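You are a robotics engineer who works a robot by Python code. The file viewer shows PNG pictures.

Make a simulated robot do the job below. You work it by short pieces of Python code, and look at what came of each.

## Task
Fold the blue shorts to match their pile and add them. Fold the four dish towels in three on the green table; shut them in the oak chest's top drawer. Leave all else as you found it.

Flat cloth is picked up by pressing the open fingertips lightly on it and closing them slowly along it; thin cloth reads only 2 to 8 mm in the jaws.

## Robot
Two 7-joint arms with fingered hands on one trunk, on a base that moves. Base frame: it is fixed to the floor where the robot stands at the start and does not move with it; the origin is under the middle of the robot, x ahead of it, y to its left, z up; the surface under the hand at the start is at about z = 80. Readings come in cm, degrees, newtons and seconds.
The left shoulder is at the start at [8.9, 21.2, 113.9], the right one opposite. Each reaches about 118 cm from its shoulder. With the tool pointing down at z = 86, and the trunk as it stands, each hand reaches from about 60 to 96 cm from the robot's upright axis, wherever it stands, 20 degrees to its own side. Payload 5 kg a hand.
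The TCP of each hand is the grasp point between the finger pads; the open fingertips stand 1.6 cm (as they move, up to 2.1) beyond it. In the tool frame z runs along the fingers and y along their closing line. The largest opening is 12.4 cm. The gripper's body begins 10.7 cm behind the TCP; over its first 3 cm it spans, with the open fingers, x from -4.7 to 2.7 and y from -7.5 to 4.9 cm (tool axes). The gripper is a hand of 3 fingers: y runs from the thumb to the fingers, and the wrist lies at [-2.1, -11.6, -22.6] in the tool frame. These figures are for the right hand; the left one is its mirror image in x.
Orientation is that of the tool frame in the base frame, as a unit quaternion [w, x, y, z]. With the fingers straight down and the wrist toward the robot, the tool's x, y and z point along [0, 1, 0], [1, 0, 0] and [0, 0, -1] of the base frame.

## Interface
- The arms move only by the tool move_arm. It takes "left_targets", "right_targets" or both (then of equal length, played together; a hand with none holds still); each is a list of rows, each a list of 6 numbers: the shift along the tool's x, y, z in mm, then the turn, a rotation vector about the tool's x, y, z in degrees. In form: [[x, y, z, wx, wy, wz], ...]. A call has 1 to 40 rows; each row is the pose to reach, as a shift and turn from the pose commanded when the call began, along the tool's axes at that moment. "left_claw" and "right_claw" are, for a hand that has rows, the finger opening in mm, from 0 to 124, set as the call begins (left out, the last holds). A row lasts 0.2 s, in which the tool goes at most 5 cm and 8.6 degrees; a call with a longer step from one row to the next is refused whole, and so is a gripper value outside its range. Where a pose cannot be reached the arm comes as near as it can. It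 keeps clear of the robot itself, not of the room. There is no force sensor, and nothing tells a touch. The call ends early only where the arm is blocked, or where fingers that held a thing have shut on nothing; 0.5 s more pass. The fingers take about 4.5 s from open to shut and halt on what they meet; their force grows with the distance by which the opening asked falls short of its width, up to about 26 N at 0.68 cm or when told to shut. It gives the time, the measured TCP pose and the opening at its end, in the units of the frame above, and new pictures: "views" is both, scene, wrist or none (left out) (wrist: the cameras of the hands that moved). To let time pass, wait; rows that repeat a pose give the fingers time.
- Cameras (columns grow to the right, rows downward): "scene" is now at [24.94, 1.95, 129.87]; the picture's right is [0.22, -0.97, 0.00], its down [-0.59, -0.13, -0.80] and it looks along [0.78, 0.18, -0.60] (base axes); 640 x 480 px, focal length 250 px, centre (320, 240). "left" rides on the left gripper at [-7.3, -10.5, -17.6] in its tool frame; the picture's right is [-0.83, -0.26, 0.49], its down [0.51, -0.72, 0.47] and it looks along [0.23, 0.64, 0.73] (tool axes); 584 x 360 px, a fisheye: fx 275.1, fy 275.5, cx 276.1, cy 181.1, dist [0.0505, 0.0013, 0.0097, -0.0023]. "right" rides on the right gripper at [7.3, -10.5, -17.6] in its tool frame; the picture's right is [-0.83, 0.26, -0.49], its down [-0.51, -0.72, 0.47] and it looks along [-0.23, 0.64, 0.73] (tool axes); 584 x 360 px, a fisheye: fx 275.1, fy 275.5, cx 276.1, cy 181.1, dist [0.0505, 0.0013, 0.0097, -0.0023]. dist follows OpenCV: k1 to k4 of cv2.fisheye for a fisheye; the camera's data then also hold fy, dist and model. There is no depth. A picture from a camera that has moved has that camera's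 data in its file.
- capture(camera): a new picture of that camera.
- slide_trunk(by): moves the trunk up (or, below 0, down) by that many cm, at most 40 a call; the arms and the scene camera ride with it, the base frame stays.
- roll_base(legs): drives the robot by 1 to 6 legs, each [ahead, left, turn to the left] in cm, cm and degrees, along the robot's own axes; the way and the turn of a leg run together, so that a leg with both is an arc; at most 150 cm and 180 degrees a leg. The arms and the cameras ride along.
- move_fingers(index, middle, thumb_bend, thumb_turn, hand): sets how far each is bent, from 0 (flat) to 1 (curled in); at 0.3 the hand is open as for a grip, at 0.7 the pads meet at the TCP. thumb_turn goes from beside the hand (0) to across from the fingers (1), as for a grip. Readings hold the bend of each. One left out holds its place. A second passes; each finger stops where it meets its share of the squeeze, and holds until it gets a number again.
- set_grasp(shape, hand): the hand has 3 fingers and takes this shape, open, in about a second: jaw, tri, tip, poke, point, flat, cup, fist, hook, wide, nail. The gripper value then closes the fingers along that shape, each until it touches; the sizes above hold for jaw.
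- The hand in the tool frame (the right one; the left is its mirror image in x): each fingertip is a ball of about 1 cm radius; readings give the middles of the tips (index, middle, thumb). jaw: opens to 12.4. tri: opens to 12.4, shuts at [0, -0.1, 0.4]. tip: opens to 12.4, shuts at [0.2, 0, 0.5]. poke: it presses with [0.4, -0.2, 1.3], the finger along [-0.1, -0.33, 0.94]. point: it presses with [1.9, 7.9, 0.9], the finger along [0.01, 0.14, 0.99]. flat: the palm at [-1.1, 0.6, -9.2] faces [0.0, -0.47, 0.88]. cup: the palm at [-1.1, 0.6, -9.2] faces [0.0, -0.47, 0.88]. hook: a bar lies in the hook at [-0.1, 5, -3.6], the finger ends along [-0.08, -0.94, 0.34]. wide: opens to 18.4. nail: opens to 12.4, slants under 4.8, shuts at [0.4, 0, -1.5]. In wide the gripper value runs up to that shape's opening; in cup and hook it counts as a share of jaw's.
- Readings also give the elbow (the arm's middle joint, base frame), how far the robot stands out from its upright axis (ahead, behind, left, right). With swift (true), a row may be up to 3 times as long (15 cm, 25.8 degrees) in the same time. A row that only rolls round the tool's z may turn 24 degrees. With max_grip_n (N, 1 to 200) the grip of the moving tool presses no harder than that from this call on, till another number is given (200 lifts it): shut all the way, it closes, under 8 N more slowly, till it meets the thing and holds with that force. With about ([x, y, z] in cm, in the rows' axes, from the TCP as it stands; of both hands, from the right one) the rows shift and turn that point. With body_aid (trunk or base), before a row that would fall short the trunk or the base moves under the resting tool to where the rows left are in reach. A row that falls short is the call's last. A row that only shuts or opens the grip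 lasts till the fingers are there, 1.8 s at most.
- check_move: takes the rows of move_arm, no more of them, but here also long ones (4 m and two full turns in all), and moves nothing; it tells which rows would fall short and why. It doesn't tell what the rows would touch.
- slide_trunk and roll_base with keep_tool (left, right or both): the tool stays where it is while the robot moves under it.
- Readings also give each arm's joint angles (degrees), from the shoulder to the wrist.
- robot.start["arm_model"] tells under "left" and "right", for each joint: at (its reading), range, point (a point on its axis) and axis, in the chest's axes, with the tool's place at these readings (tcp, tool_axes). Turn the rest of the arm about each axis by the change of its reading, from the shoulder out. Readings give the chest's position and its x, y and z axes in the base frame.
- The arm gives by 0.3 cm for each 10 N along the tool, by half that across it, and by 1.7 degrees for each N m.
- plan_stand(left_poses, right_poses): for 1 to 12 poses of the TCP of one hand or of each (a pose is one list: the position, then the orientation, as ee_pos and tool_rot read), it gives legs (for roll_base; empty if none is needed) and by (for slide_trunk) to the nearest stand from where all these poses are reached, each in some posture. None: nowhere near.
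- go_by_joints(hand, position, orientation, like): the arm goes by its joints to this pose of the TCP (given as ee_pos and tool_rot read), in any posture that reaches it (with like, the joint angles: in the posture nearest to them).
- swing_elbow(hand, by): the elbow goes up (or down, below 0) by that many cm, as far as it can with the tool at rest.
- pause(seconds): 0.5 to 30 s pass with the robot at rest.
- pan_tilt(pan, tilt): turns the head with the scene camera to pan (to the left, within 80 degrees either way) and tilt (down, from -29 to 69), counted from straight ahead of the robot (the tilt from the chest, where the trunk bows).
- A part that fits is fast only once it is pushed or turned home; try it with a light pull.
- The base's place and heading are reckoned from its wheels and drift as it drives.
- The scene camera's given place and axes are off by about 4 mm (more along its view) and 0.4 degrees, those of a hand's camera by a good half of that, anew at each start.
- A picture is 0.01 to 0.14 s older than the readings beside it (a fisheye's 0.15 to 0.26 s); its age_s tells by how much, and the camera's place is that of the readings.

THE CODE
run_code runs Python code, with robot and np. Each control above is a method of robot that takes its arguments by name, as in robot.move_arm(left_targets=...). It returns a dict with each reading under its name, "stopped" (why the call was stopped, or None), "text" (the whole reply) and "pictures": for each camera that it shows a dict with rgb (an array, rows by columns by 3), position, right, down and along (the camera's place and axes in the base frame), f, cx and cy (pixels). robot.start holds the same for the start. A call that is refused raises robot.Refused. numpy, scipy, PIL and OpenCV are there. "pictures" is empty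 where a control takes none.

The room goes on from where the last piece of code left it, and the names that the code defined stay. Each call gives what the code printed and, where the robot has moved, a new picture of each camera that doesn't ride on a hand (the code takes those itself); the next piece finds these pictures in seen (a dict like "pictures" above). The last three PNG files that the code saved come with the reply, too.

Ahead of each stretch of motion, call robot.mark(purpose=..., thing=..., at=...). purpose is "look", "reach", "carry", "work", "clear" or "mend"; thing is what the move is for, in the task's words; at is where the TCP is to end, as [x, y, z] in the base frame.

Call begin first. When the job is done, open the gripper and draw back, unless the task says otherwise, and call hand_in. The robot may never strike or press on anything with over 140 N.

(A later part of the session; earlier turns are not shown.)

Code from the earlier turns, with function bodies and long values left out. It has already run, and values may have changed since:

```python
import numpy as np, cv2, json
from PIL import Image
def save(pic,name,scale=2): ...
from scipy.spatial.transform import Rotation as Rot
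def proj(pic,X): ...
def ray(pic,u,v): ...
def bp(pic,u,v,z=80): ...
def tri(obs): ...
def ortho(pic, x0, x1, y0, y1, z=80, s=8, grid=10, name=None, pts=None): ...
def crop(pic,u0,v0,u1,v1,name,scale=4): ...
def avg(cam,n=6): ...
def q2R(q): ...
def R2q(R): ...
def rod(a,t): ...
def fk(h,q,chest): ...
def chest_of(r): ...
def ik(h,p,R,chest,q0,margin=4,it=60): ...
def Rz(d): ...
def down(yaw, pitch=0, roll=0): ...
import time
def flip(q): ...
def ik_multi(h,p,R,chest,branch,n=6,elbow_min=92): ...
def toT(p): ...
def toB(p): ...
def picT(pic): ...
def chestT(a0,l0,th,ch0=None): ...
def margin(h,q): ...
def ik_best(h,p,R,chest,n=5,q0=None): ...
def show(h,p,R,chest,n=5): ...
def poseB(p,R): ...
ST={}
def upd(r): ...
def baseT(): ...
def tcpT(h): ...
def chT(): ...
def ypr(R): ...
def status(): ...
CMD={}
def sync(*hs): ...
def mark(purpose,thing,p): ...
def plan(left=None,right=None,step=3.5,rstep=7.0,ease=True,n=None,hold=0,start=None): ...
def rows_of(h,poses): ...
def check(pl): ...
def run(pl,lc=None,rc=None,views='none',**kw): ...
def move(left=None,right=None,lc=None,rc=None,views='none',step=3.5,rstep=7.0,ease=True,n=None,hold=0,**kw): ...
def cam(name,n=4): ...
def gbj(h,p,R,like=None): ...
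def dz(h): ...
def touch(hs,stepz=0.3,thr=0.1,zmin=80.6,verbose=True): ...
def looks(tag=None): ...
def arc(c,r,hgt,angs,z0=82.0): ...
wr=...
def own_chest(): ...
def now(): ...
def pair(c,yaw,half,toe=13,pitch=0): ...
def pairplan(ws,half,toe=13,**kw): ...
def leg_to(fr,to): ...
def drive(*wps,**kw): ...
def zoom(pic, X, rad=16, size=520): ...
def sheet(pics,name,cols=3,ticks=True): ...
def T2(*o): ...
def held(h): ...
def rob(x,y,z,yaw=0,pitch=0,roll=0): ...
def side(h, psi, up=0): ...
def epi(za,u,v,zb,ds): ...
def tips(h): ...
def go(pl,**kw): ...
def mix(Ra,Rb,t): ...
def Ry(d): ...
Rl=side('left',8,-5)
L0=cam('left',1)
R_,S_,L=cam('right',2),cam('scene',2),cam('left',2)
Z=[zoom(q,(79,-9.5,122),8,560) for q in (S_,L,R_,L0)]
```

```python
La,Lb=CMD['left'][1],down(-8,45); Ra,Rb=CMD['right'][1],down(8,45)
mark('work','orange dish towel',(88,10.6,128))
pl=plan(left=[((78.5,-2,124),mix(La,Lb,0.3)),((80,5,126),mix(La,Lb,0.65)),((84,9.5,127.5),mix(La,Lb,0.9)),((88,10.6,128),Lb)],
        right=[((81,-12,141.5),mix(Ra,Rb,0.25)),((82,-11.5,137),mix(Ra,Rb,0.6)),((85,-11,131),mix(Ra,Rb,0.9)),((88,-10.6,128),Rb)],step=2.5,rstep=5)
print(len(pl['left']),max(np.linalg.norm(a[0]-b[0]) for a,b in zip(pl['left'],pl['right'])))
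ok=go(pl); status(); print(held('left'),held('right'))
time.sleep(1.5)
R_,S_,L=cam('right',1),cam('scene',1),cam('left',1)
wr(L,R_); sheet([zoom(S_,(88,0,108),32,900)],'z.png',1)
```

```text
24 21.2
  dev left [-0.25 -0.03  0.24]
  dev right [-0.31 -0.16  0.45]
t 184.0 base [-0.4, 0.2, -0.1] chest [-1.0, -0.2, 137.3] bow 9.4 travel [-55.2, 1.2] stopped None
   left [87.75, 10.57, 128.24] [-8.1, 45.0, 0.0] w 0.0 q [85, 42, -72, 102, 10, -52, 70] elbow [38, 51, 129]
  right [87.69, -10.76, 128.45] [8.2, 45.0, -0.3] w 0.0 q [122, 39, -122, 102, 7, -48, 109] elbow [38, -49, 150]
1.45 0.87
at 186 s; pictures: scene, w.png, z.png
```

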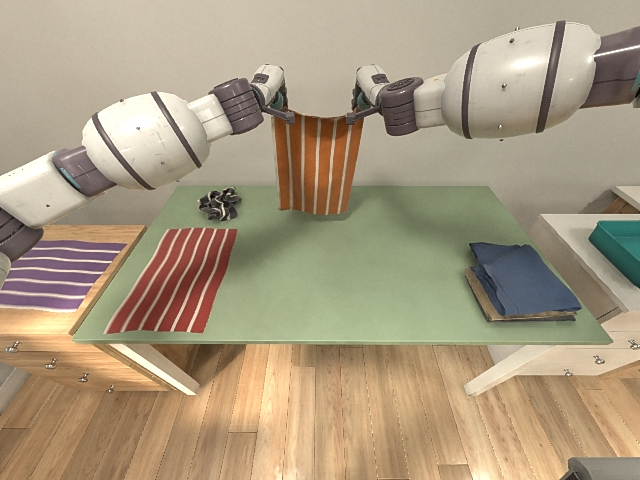

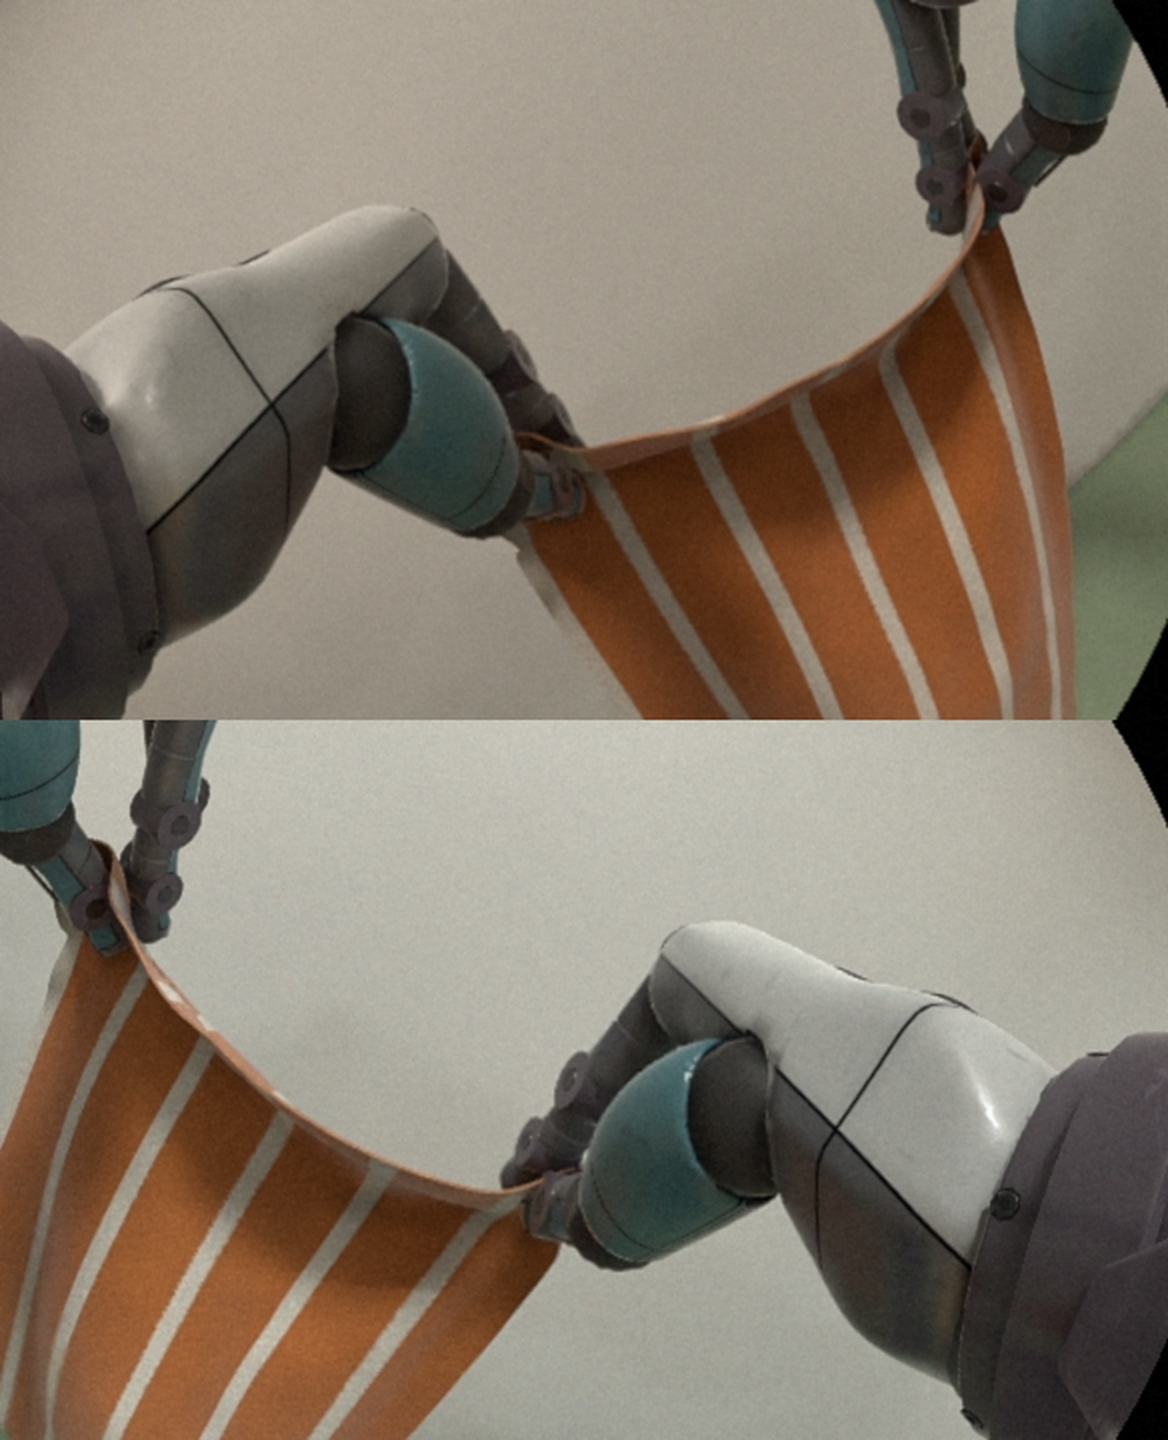

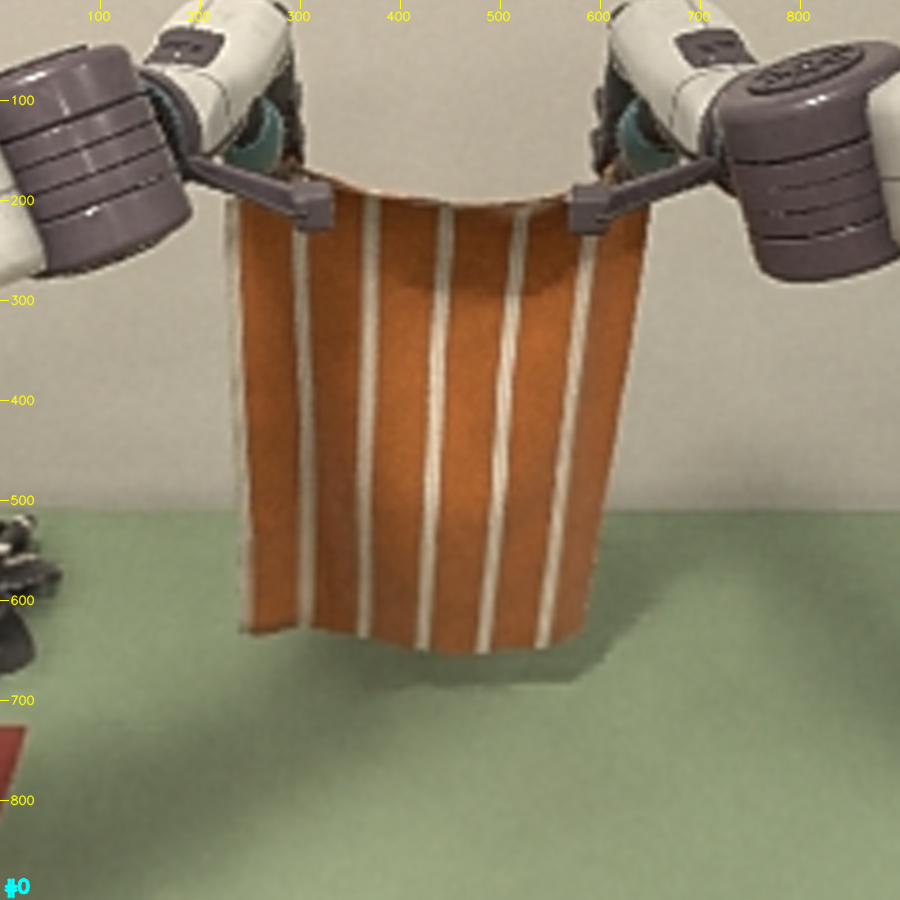

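```python
mark('work','orange dish towel',(58,11.7,90))
def duo(ws,half,toe=8,l0=0,**kw):
    return pairplan([((a,l0,z),0,p) for a,z,p in ws],half,toe,**kw)
pl=duo([(91,122.5,42),(85,116,38),(75,106,28),(65,96.5,15),(58,90.5,5)],11.7,step=2.5,rstep=5)
ok=go(pl); status(); print(held('left'),held('right'))
R_,S_,L=cam('right',2),cam('scene',3),cam('left',2)
wr(L,R_); ortho(S_,45,105,-30,30,z=80.5,s=14,grid=5,name='o0.png')
```

```text
dev left [-0.2  -0.28  0.23]
  dev right [-0.14  0.12  0.57]
t 191.0 base [-0.4, 0.2, -0.1] chest [-0.8, -0.1, 137.2] bow 9.8 travel [-55.2, 1.2] stopped None
   left [57.8, 11.42, 90.73] [-8.1, 5.3, -0.2] w 0.0 q [66, 51, -85, 123, 20, -68, 75] elbow [28, 56, 119]
  right [57.86, -11.58, 91.07] [8.0, 5.4, 0.4] w 0.0 q [99, 46, -125, 123, 20, -60, 101] elbow [37, -53, 135]
1.39 0.79
at 191 s; pictures: scene, w.png, o0.png
```

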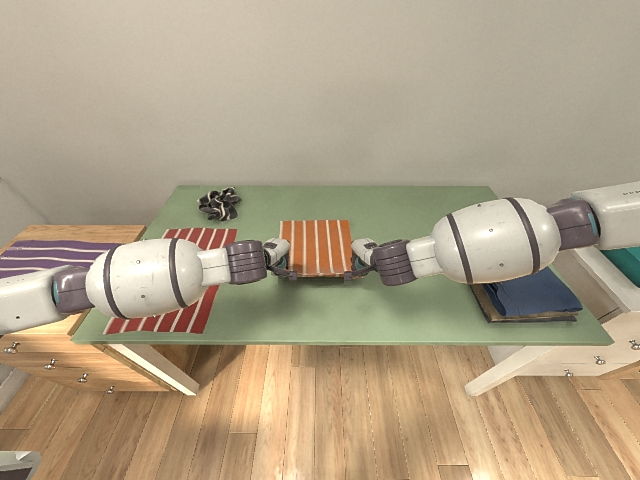

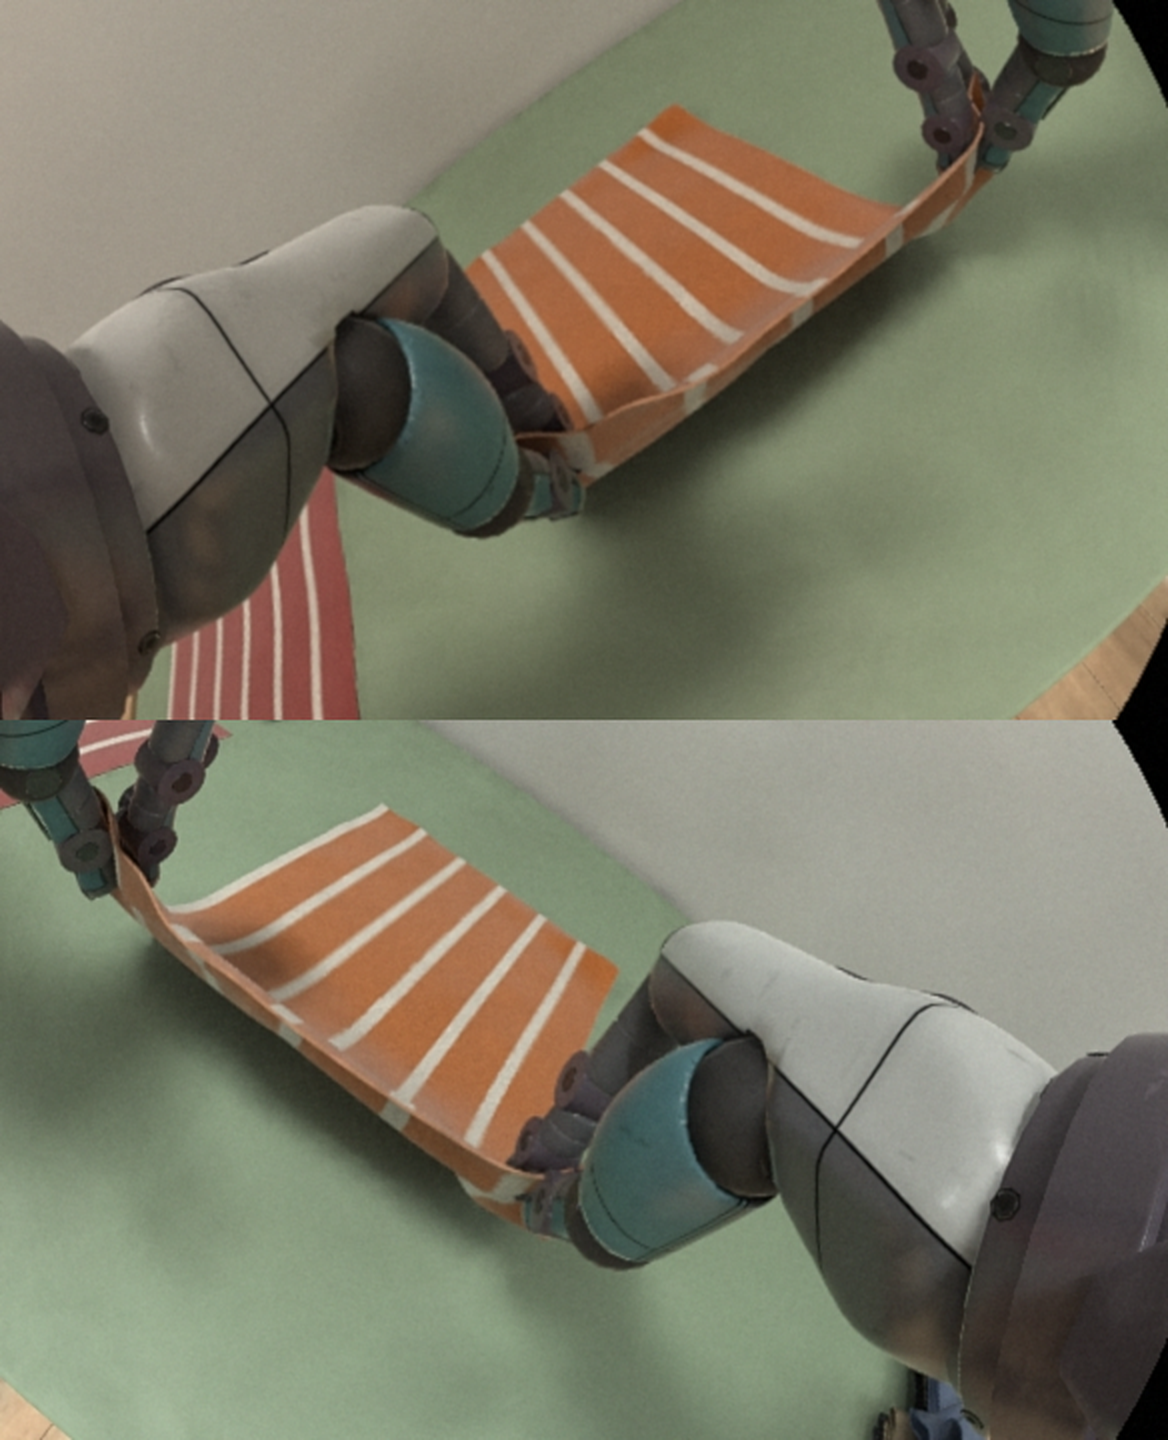

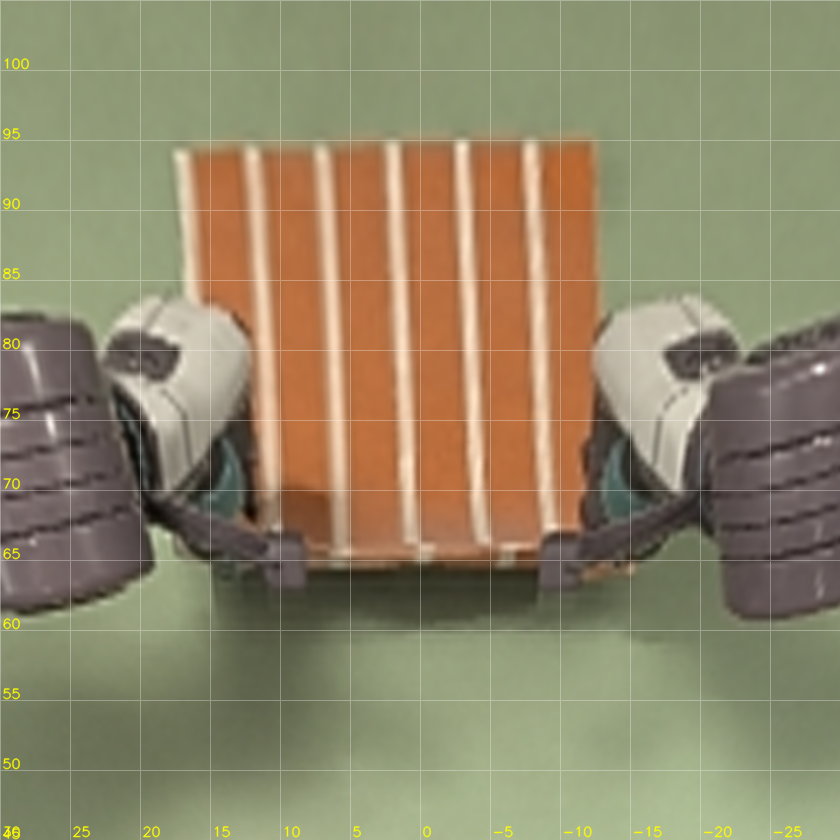

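```python
for q,pts in((L,[(676,104),(483,254)]),(R_,[(386,803-720),(619,970-720)])):
    print([np.round(bp(q,u/2,v/2,80.5),1).tolist() for u,v in pts])
E=94.4; ang=2.7
def along(d,z,p): 
    c=np.array([E,2.3,0])+Rz(ang)@np.array([-d,0,0]); c[2]=z; return (c,ang,p)
mark('work','orange dish towel',(75,13,83.3))
pl=pairplan([along(31,90.3,-5),along(24.5,88,-20),along(19.4,83.3,-35)],11.7,8,step=2.2,rstep=5)
ok=go(pl); status(); print(held('left'),held('right'))
R_,S_,L=cam('right',2),cam('scene',3),cam('left',2)
wr(L,R_); Image.fromarray(np.hstack([ortho(q,55,100,-20,22,z=80.8,s=13,grid=5) for q in (L,R_,S_)])).save('o0.png')
```

```text
[[93.7, -13.0, 80.5], [92.8, 11.8, 80.5]]
[[93.3, 17.8, 80.5], [94.0, -11.8, 80.5]]
  dev left [-0.16 -0.33  0.32]
  dev right [-0.21  0.19  0.55]
t 193.9 base [-0.4, 0.2, -0.1] chest [-0.9, -0.2, 137.2] bow 9.6 travel [-55.2, 1.2] stopped None
   left [74.31, 12.74, 83.62] [-5.1, -34.8, 0.1] w 0.0 q [76, 25, -83, 63, 71, -76, 34] elbow [42, 38, 119]
  right [75.36, -10.11, 83.85] [10.5, -34.9, 0.3] w 0.0 q [93, 19, -117, 60, 99, -59, 30] elbow [47, -34, 130]
1.38 0.8
at 194 s; pictures: scene, w.png, o0.png
```

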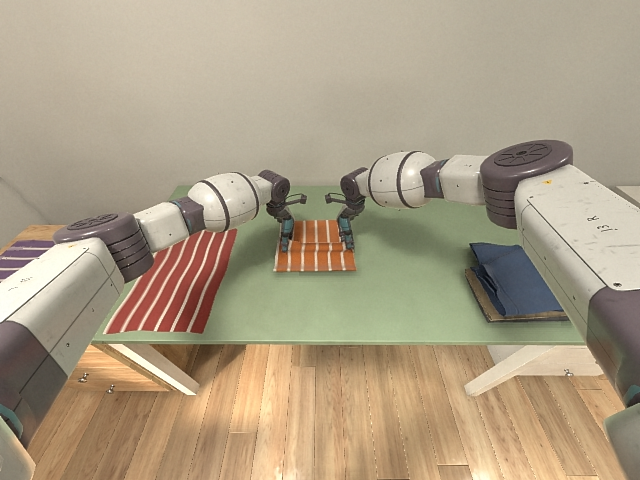

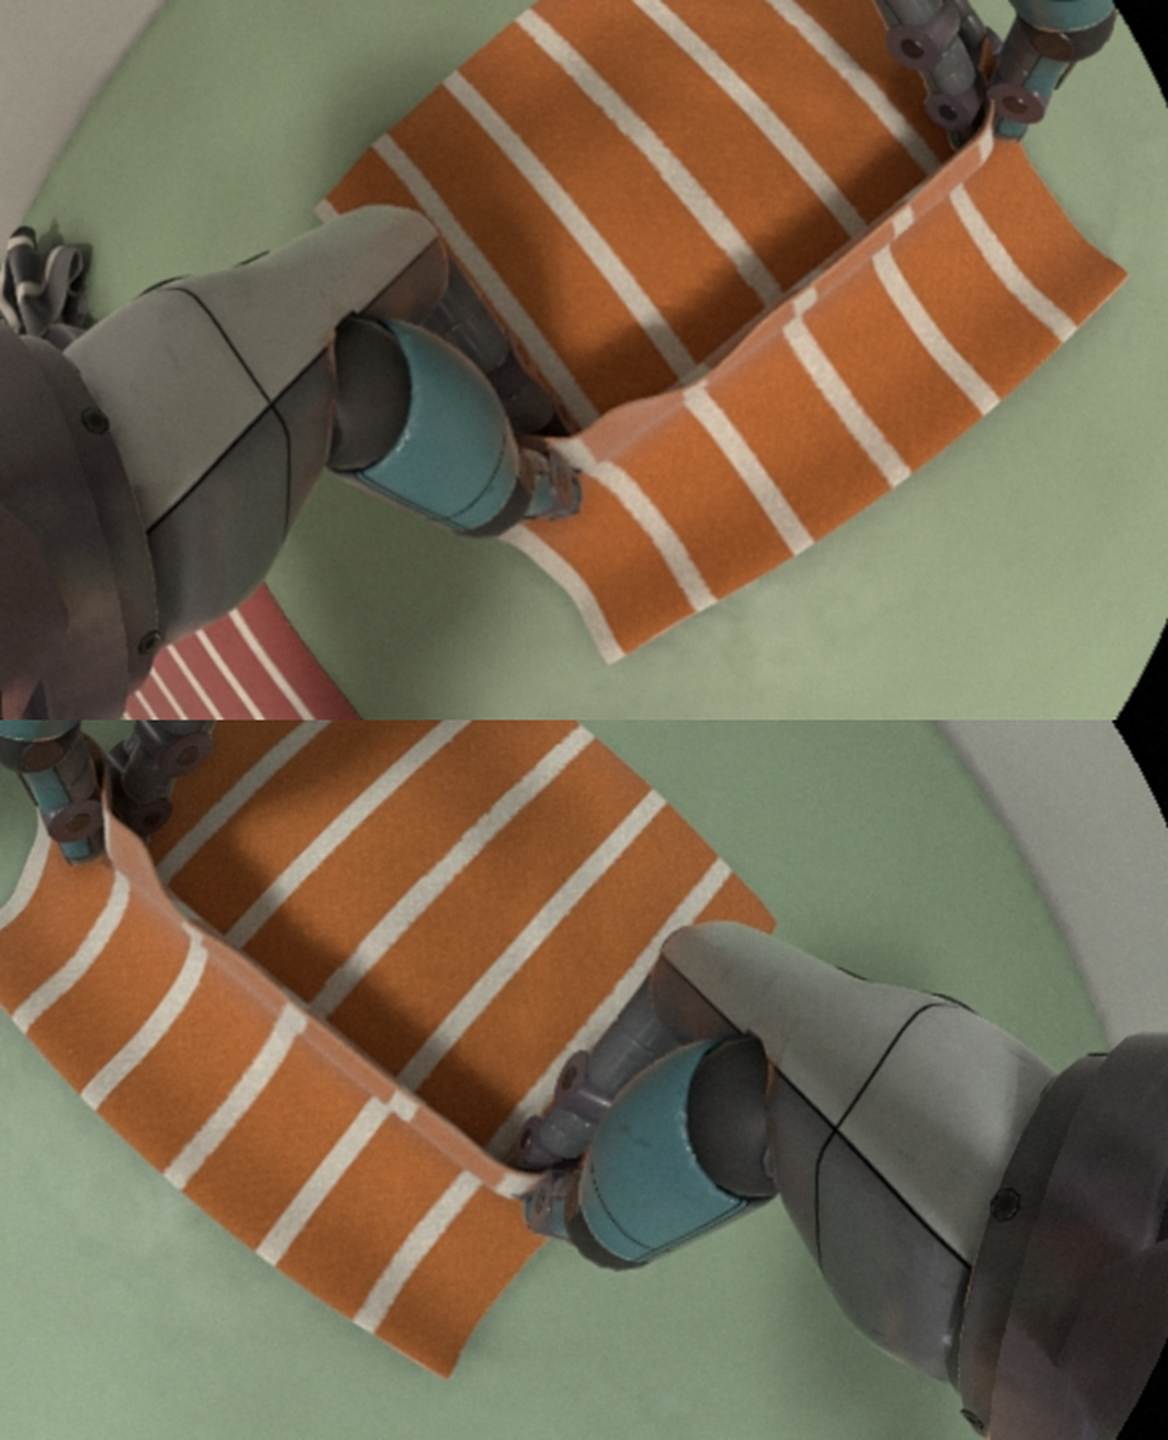

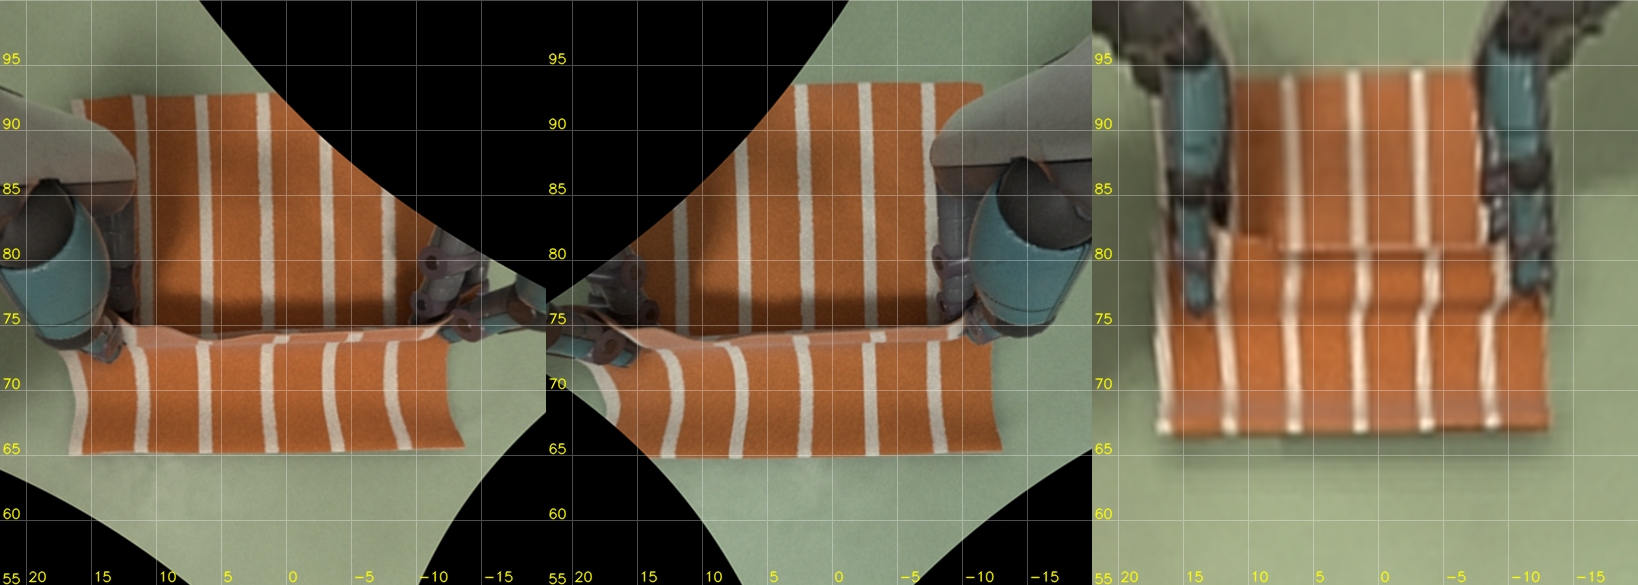

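```python
pl=pairplan([along(21.5,85.5,-35),along(23.4,85,-35),along(22.7,82.9,-35)],11.7,8,step=1.2,rstep=5)
ok=go(pl)
L0,S0=cam('left',1),cam('scene',2)
mark('clear','orange dish towel',(88,14,90))
go(pairplan([along(21.7,83.7,-32)],11.7,8,n=8,ease=False),lc=44,rc=44)
go(pairplan([along(18.5,87,-25),along(12,90,-10),along(5,90,0)],12.5,8,step=3)); status()
R_,S_,L=cam('right',2),cam('scene',3),cam('left',2)
wr(L,R_); Image.fromarray(np.hstack([ortho(q,55,100,-20,22,z=80.6,s=13,grid=5) for q in (L,R_,S_)])).save('o0.png')
Image.fromarray(np.hstack([ortho(q,55,100,-20,22,z=80.6,s=13,grid=5) for q in (L0,S0)])).save('o1.png')
```

```text
dev left [-0.2  -0.29  0.27]
  dev right [-0.24  0.23  0.6 ]
  dev left [-0.26 -0.    0.19]
  dev right [-0.25 -0.18  0.41]
  dev left [-0.21  0.05  0.23]
  dev right [-0.32 -0.19  0.34]
t 201.3 base [-0.4, 0.2, -0.1] chest [-0.9, -0.2, 137.2] bow 9.6 travel [-55.2, 1.2] stopped None
   left [88.6, 14.6, 90.23] [-5.4, -0.1, 0.2] w 4.43 q [77, 30, -81, 68, 48, -52, 43] elbow [41, 42, 121]
  right [89.68, -10.61, 90.34] [10.7, 0.0, 0.0] w 4.38 q [98, 23, -121, 65, 70, -32, 53] elbow [46, -37, 134]
at 201 s; pictures: scene, w.png, o0.png, o1.png
```

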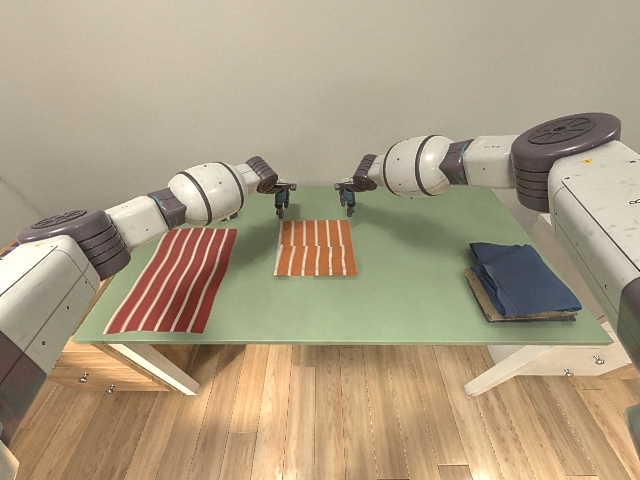

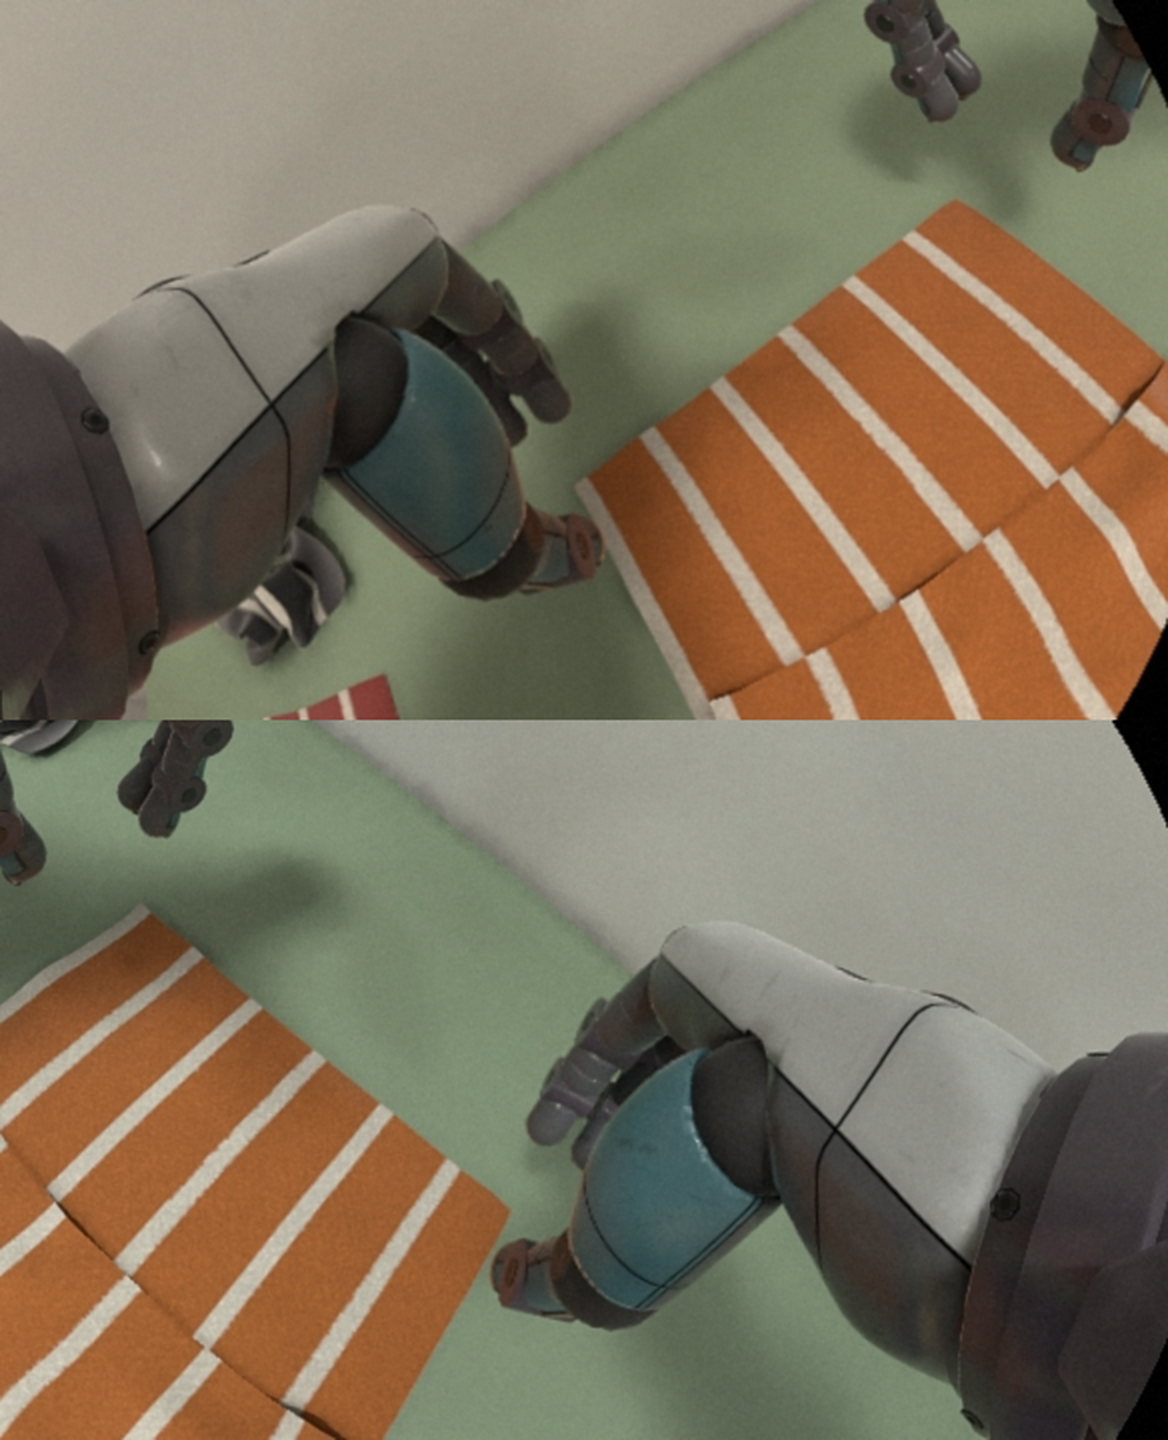

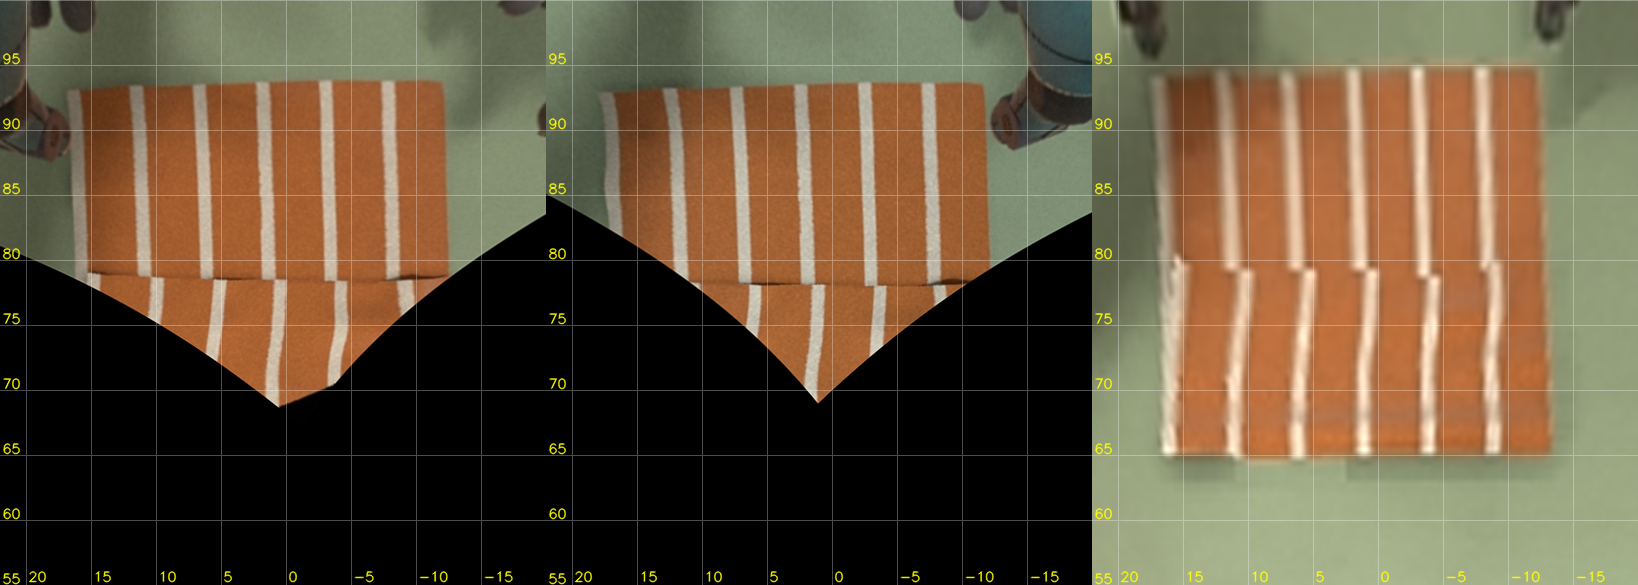

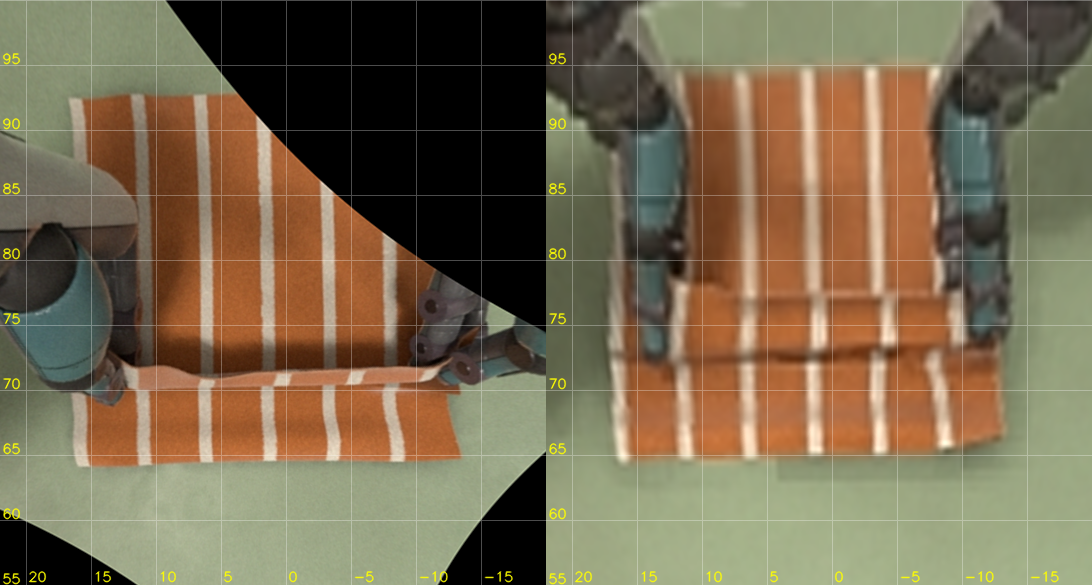

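```python
def pinch(tg,op=40,zc=81.8,press=0.3,verbose=True):
    # tg: {hand:(a,l,yaw,pitch)}; hands hover above, already opened
    sync(*tg.keys())
    zc=zc if isinstance(zc,dict) else {h:zc for h in tg}
    W={h:[((a,l,min(CMD[h][0][2],zc[h]+2.0)),down(y,p)),((a,l,zc[h]-press),down(y,p))] for h,(a,l,y,p) in tg.items()}
    pl=plan(**W,step=2.2)
    t=check(pl)
    if not t.startswith('every'): print(t); return False
    run(pl,lc=op,rc=op)
    print('down',{h:(round(float(tcpT(h)[0][2]),2),round(float(dz(h)),2)) for h in tg})
    todo=[h for h in tg if dz(h)<0.2]
    if todo: touch(todo,stepz=0.25,thr=0.2)
    run(plan(**{h:[CMD[h][0]] for h in tg},n=1),lc=0,rc=0)
    print('held',{h:(held(h),ST[h+'_fingertips'][2][1]) for h in tg}); return True
mark('reach','orange dish towel',(89.3,14.2,81.6))
pinch({'left':(89.3,14.1,-3,1.8),'right':(89.9,-9.2,7,1.8)},op=42,zc={'left':81.85,'right':81.95}); status()
R_,S_,L=cam('right',2),cam('scene',3),cam('left',2)
wr(L,R_); Image.fromarray(np.hstack([ortho(q,55,100,-20,22,z=80.6,s=13,grid=5) for q in (L,R_,S_)])).save('o0.png')
```

```text
dev right [-0.06 -0.06  0.25]
down {'left': (81.68, 0.13), 'right': (81.9, 0.25)}
  dev left [-0.02  0.    0.4 ]
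{'left': (np.float64(81.3), np.float64(0.4), 4.05, [0.53, 0.54, 0.4])}
  dev left [-0.06 -0.1   0.34]
held {'left': (0.86, -0.74), 'right': (0.83, -0.71)}
t 209.0 base [-0.4, 0.2, -0.1] chest [-1.0, -0.2, 137.2] bow 9.6 travel [-55.2, 1.2] stopped None
   left [89.24, 14.0, 81.64] [-3.1, 1.8, -0.3] w 0.0 q [72, 26, -82, 60, 42, -44, 48] elbow [41, 39, 117]
  right [89.84, -9.25, 81.81] [7.1, 1.8, -0.2] w 0.0 q [91, 18, -122, 58, 60, -29, 64] elbow [47, -33, 128]
at 209 s; pictures: scene, w.png, o0.png
```

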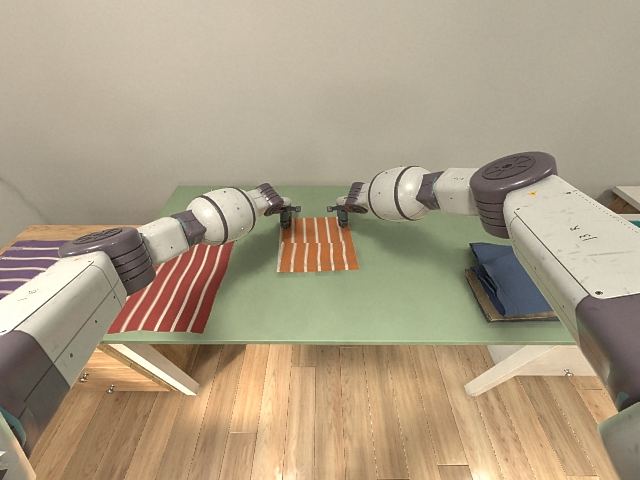

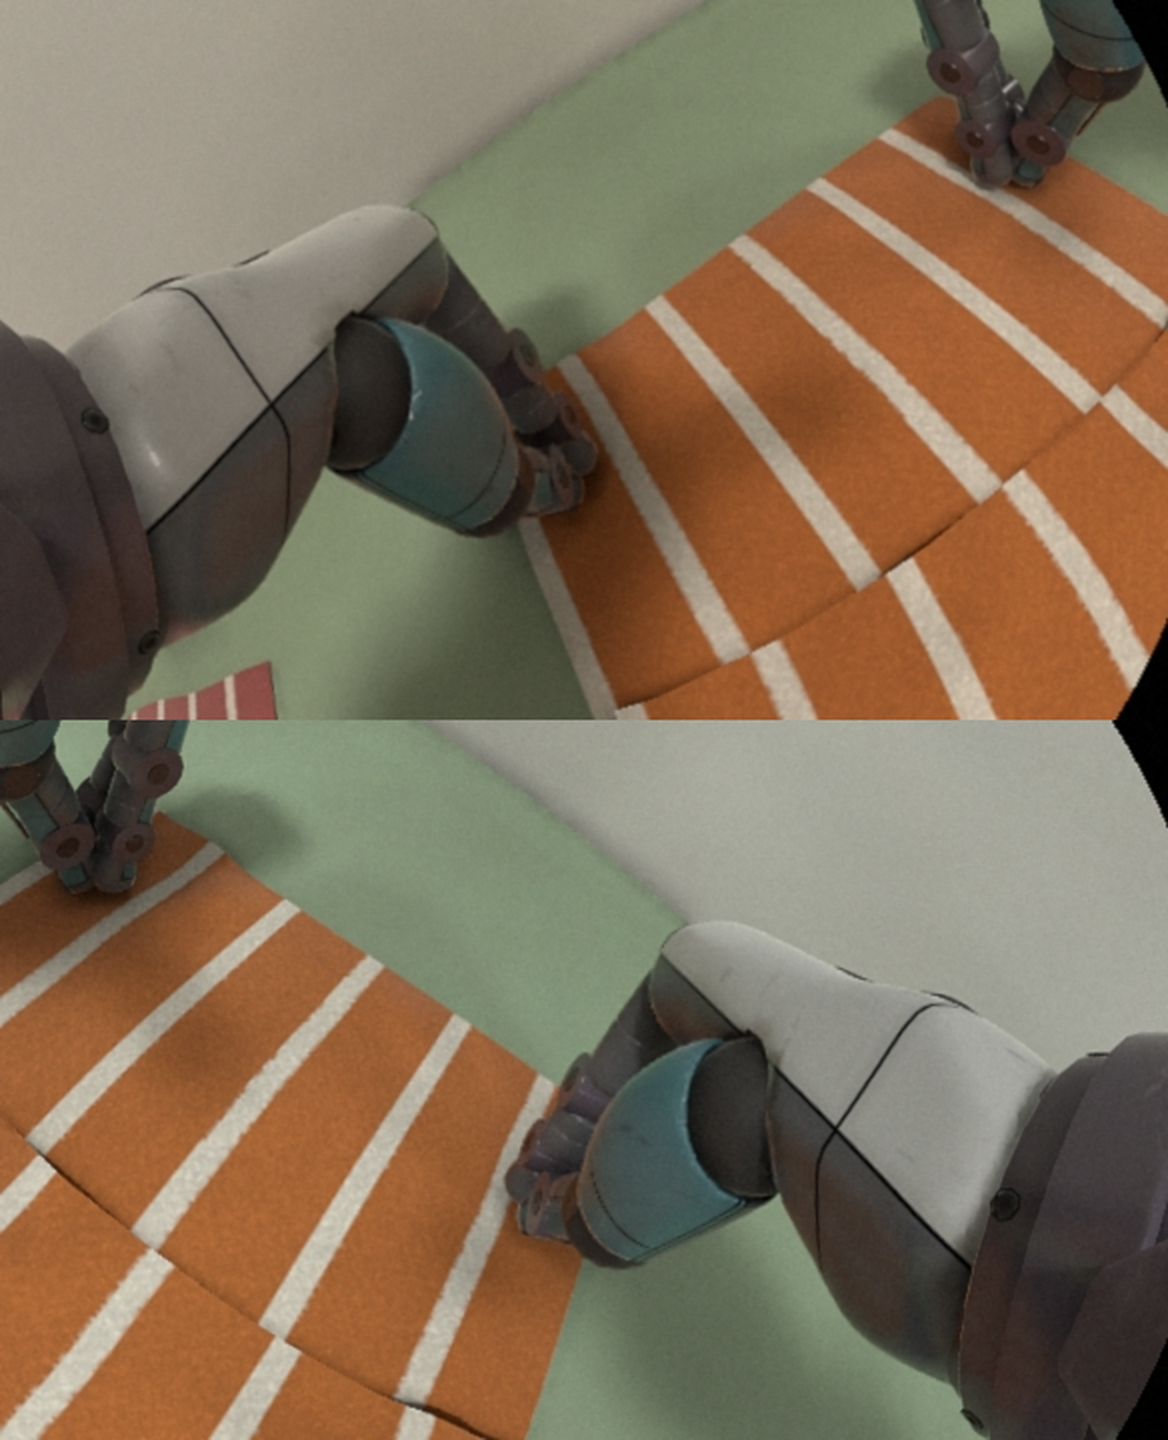

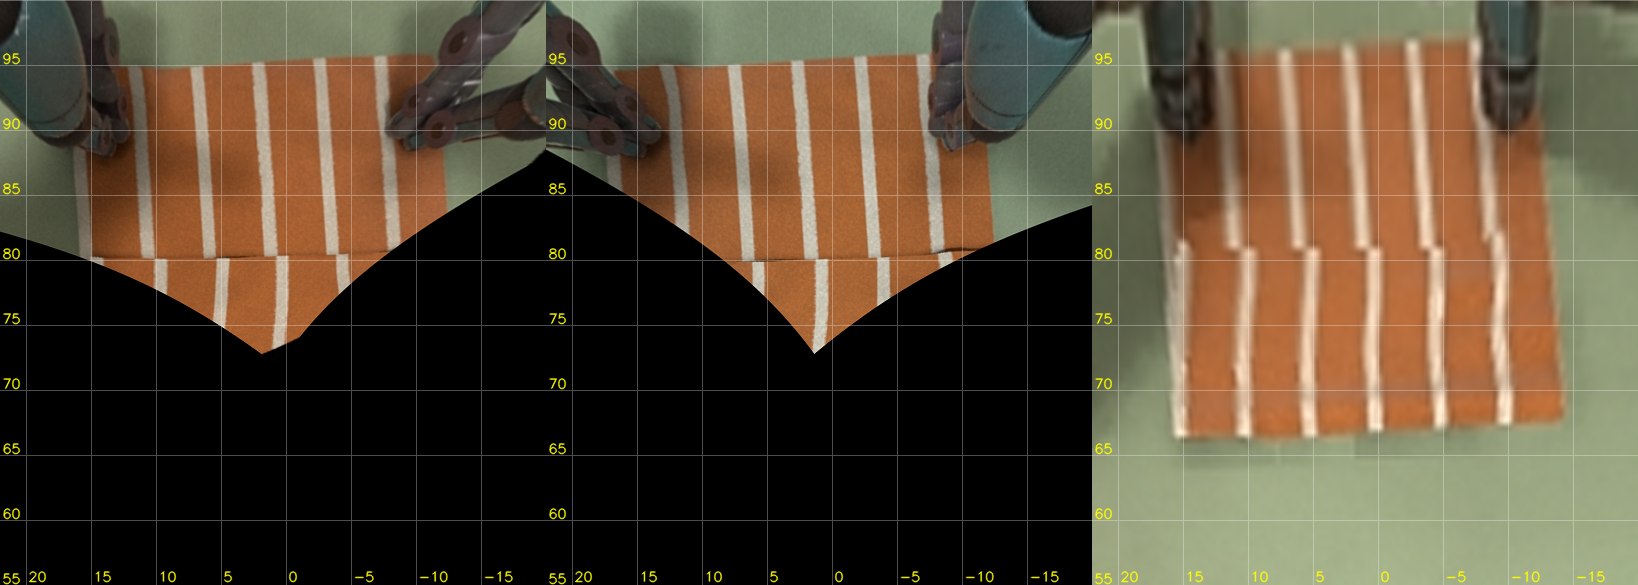

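```python
def dpitch(h):
    return float(np.degrees(Rot.from_matrix(CMD[h][1].T@tcpT(h)[1]).as_rotvec()[0]))*-1
def rep(hs=('left','right')):
    for h in hs: print('   ',h,'z %.2f dz %.2f dpitch %.2f w %.2f'%(tcpT(h)[0][2],dz(h),dpitch(h),ST[h+'_grip_width']),'tips y,z',[(t[1],t[2]) for t in ST[h+'_fingertips']])
mark('mend','orange dish towel',(91.7,14.3,81.5))
go(plan(left=[((89.4,14.1,83.2),None),((91.7,14.3,83.4),down(-3,1))],right=[((90,-9.2,83.3),None),((92.4,-9.0,83.5),down(7,1))],step=1.0,n=12),lc=58,rc=58)
rep(); sync()
go(plan(left=[((91.7,14.3,81.25),down(-3,1))],right=[((92.4,-9.0,81.45),down(7,1))],step=1.0)); rep()
```

```text
left z 83.51 dz 0.11 dpitch 0.29 w 5.78 tips y,z [(3.92, 0.46), (3.91, 0.62), (-4.02, 0.41)]
    right z 83.58 dz 0.08 dpitch 0.21 w 5.74 tips y,z [(3.91, 0.56), (3.9, 0.49), (-4.02, 0.42)]
  dev left [-0.12 -0.07  0.38]
  dev right [-0.05 -0.11  0.37]
    left z 81.63 dz 0.38 dpitch -0.50 w 5.73 tips y,z [(3.92, 0.46), (3.91, 0.62), (-3.89, 0.35)]
    right z 81.82 dz 0.37 dpitch -0.43 w 5.74 tips y,z [(3.91, 0.56), (3.9, 0.49), (-3.86, 0.33)]
at 213 s; pictures: scene
```

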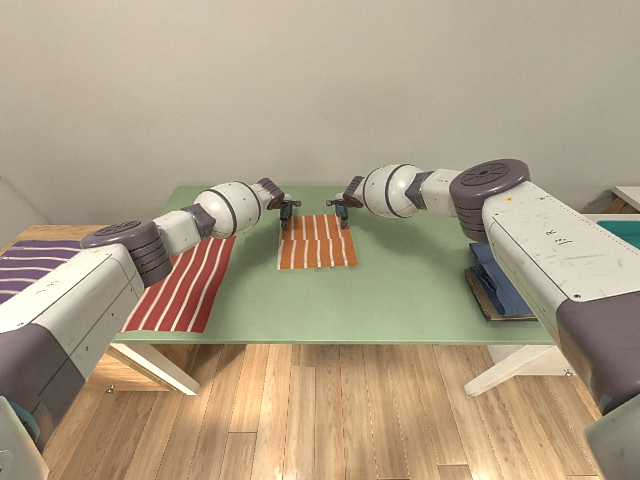

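```python
def tipsheet(hs,box,z=80.6,s=20,name='o0.png',grid=2):
    ims=[]
    for h in hs:
        q=cam(h,2); ims.append(ortho(q,*box,z=z,s=s,grid=grid,pts=list(tips(h))))
    Image.fromarray(np.hstack(ims)).save(name)
tipsheet(('left','right'),(76,102,-16,20))
```

```text
at 213 s; pictures: o0.png
```

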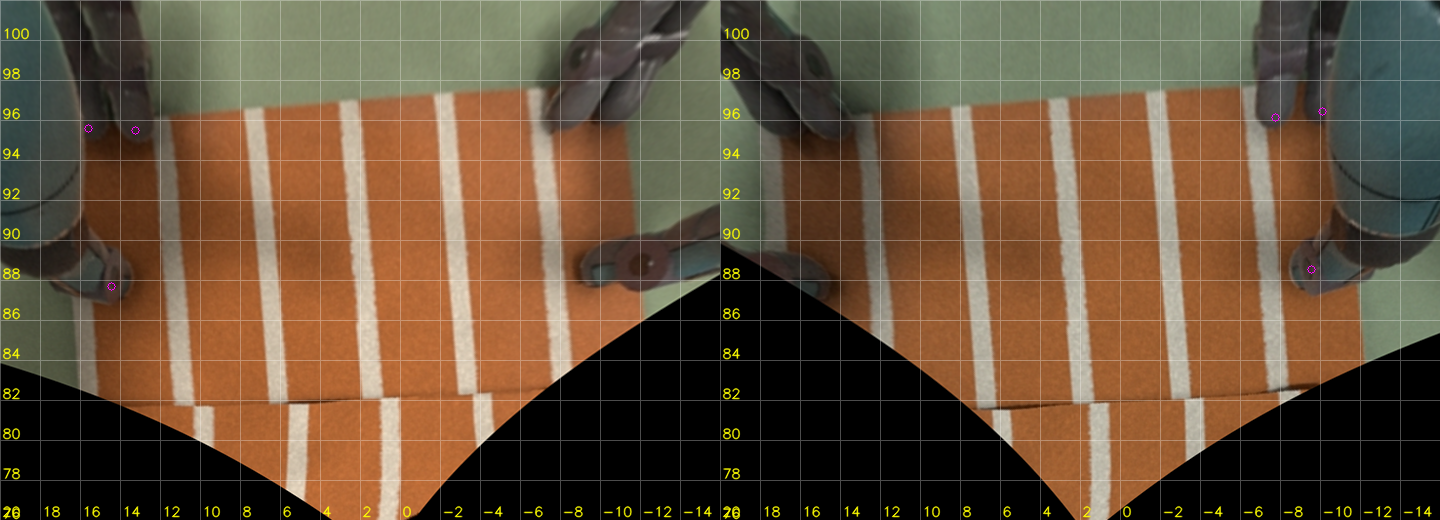

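```python
go(plan(left=[((91.7,14.3,81.25),down(-3,-0.8))],right=[((92.4,-9.0,81.45),down(7,-0.8))],n=1)); rep()
go(plan(left=[CMD['left'][0]],right=[CMD['right'][0]],n=1),lc=34,rc=34,max_grip_n=6); rep(); print(ST['time'])
wr(cam('left',2),cam('right',2))
```

```text
dev left [-0.06 -0.12  0.36]
  dev right [-0.   -0.11  0.37]
    left z 81.61 dz 0.36 dpitch 0.71 w 5.85 tips y,z [(3.92, 0.46), (3.8, 0.45), (-4.16, 0.37)]
    right z 81.82 dz 0.37 dpitch 0.51 w 5.86 tips y,z [(3.91, 0.5), (3.74, 0.52), (-4.02, 0.37)]
  dev left [ 0.09 -0.14  0.32]
  dev right [ 0.18 -0.08  0.33]
    left z 81.57 dz 0.32 dpitch 0.62 w 3.82 tips y,z [(2.7, 0.34), (2.78, 0.43), (-2.57, 0.3)]
    right z 81.78 dz 0.33 dpitch 0.45 w 3.70 tips y,z [(2.54, 0.45), (2.74, 0.52), (-2.47, 0.29)]
215.3
at 215 s; pictures: scene, w.png
```

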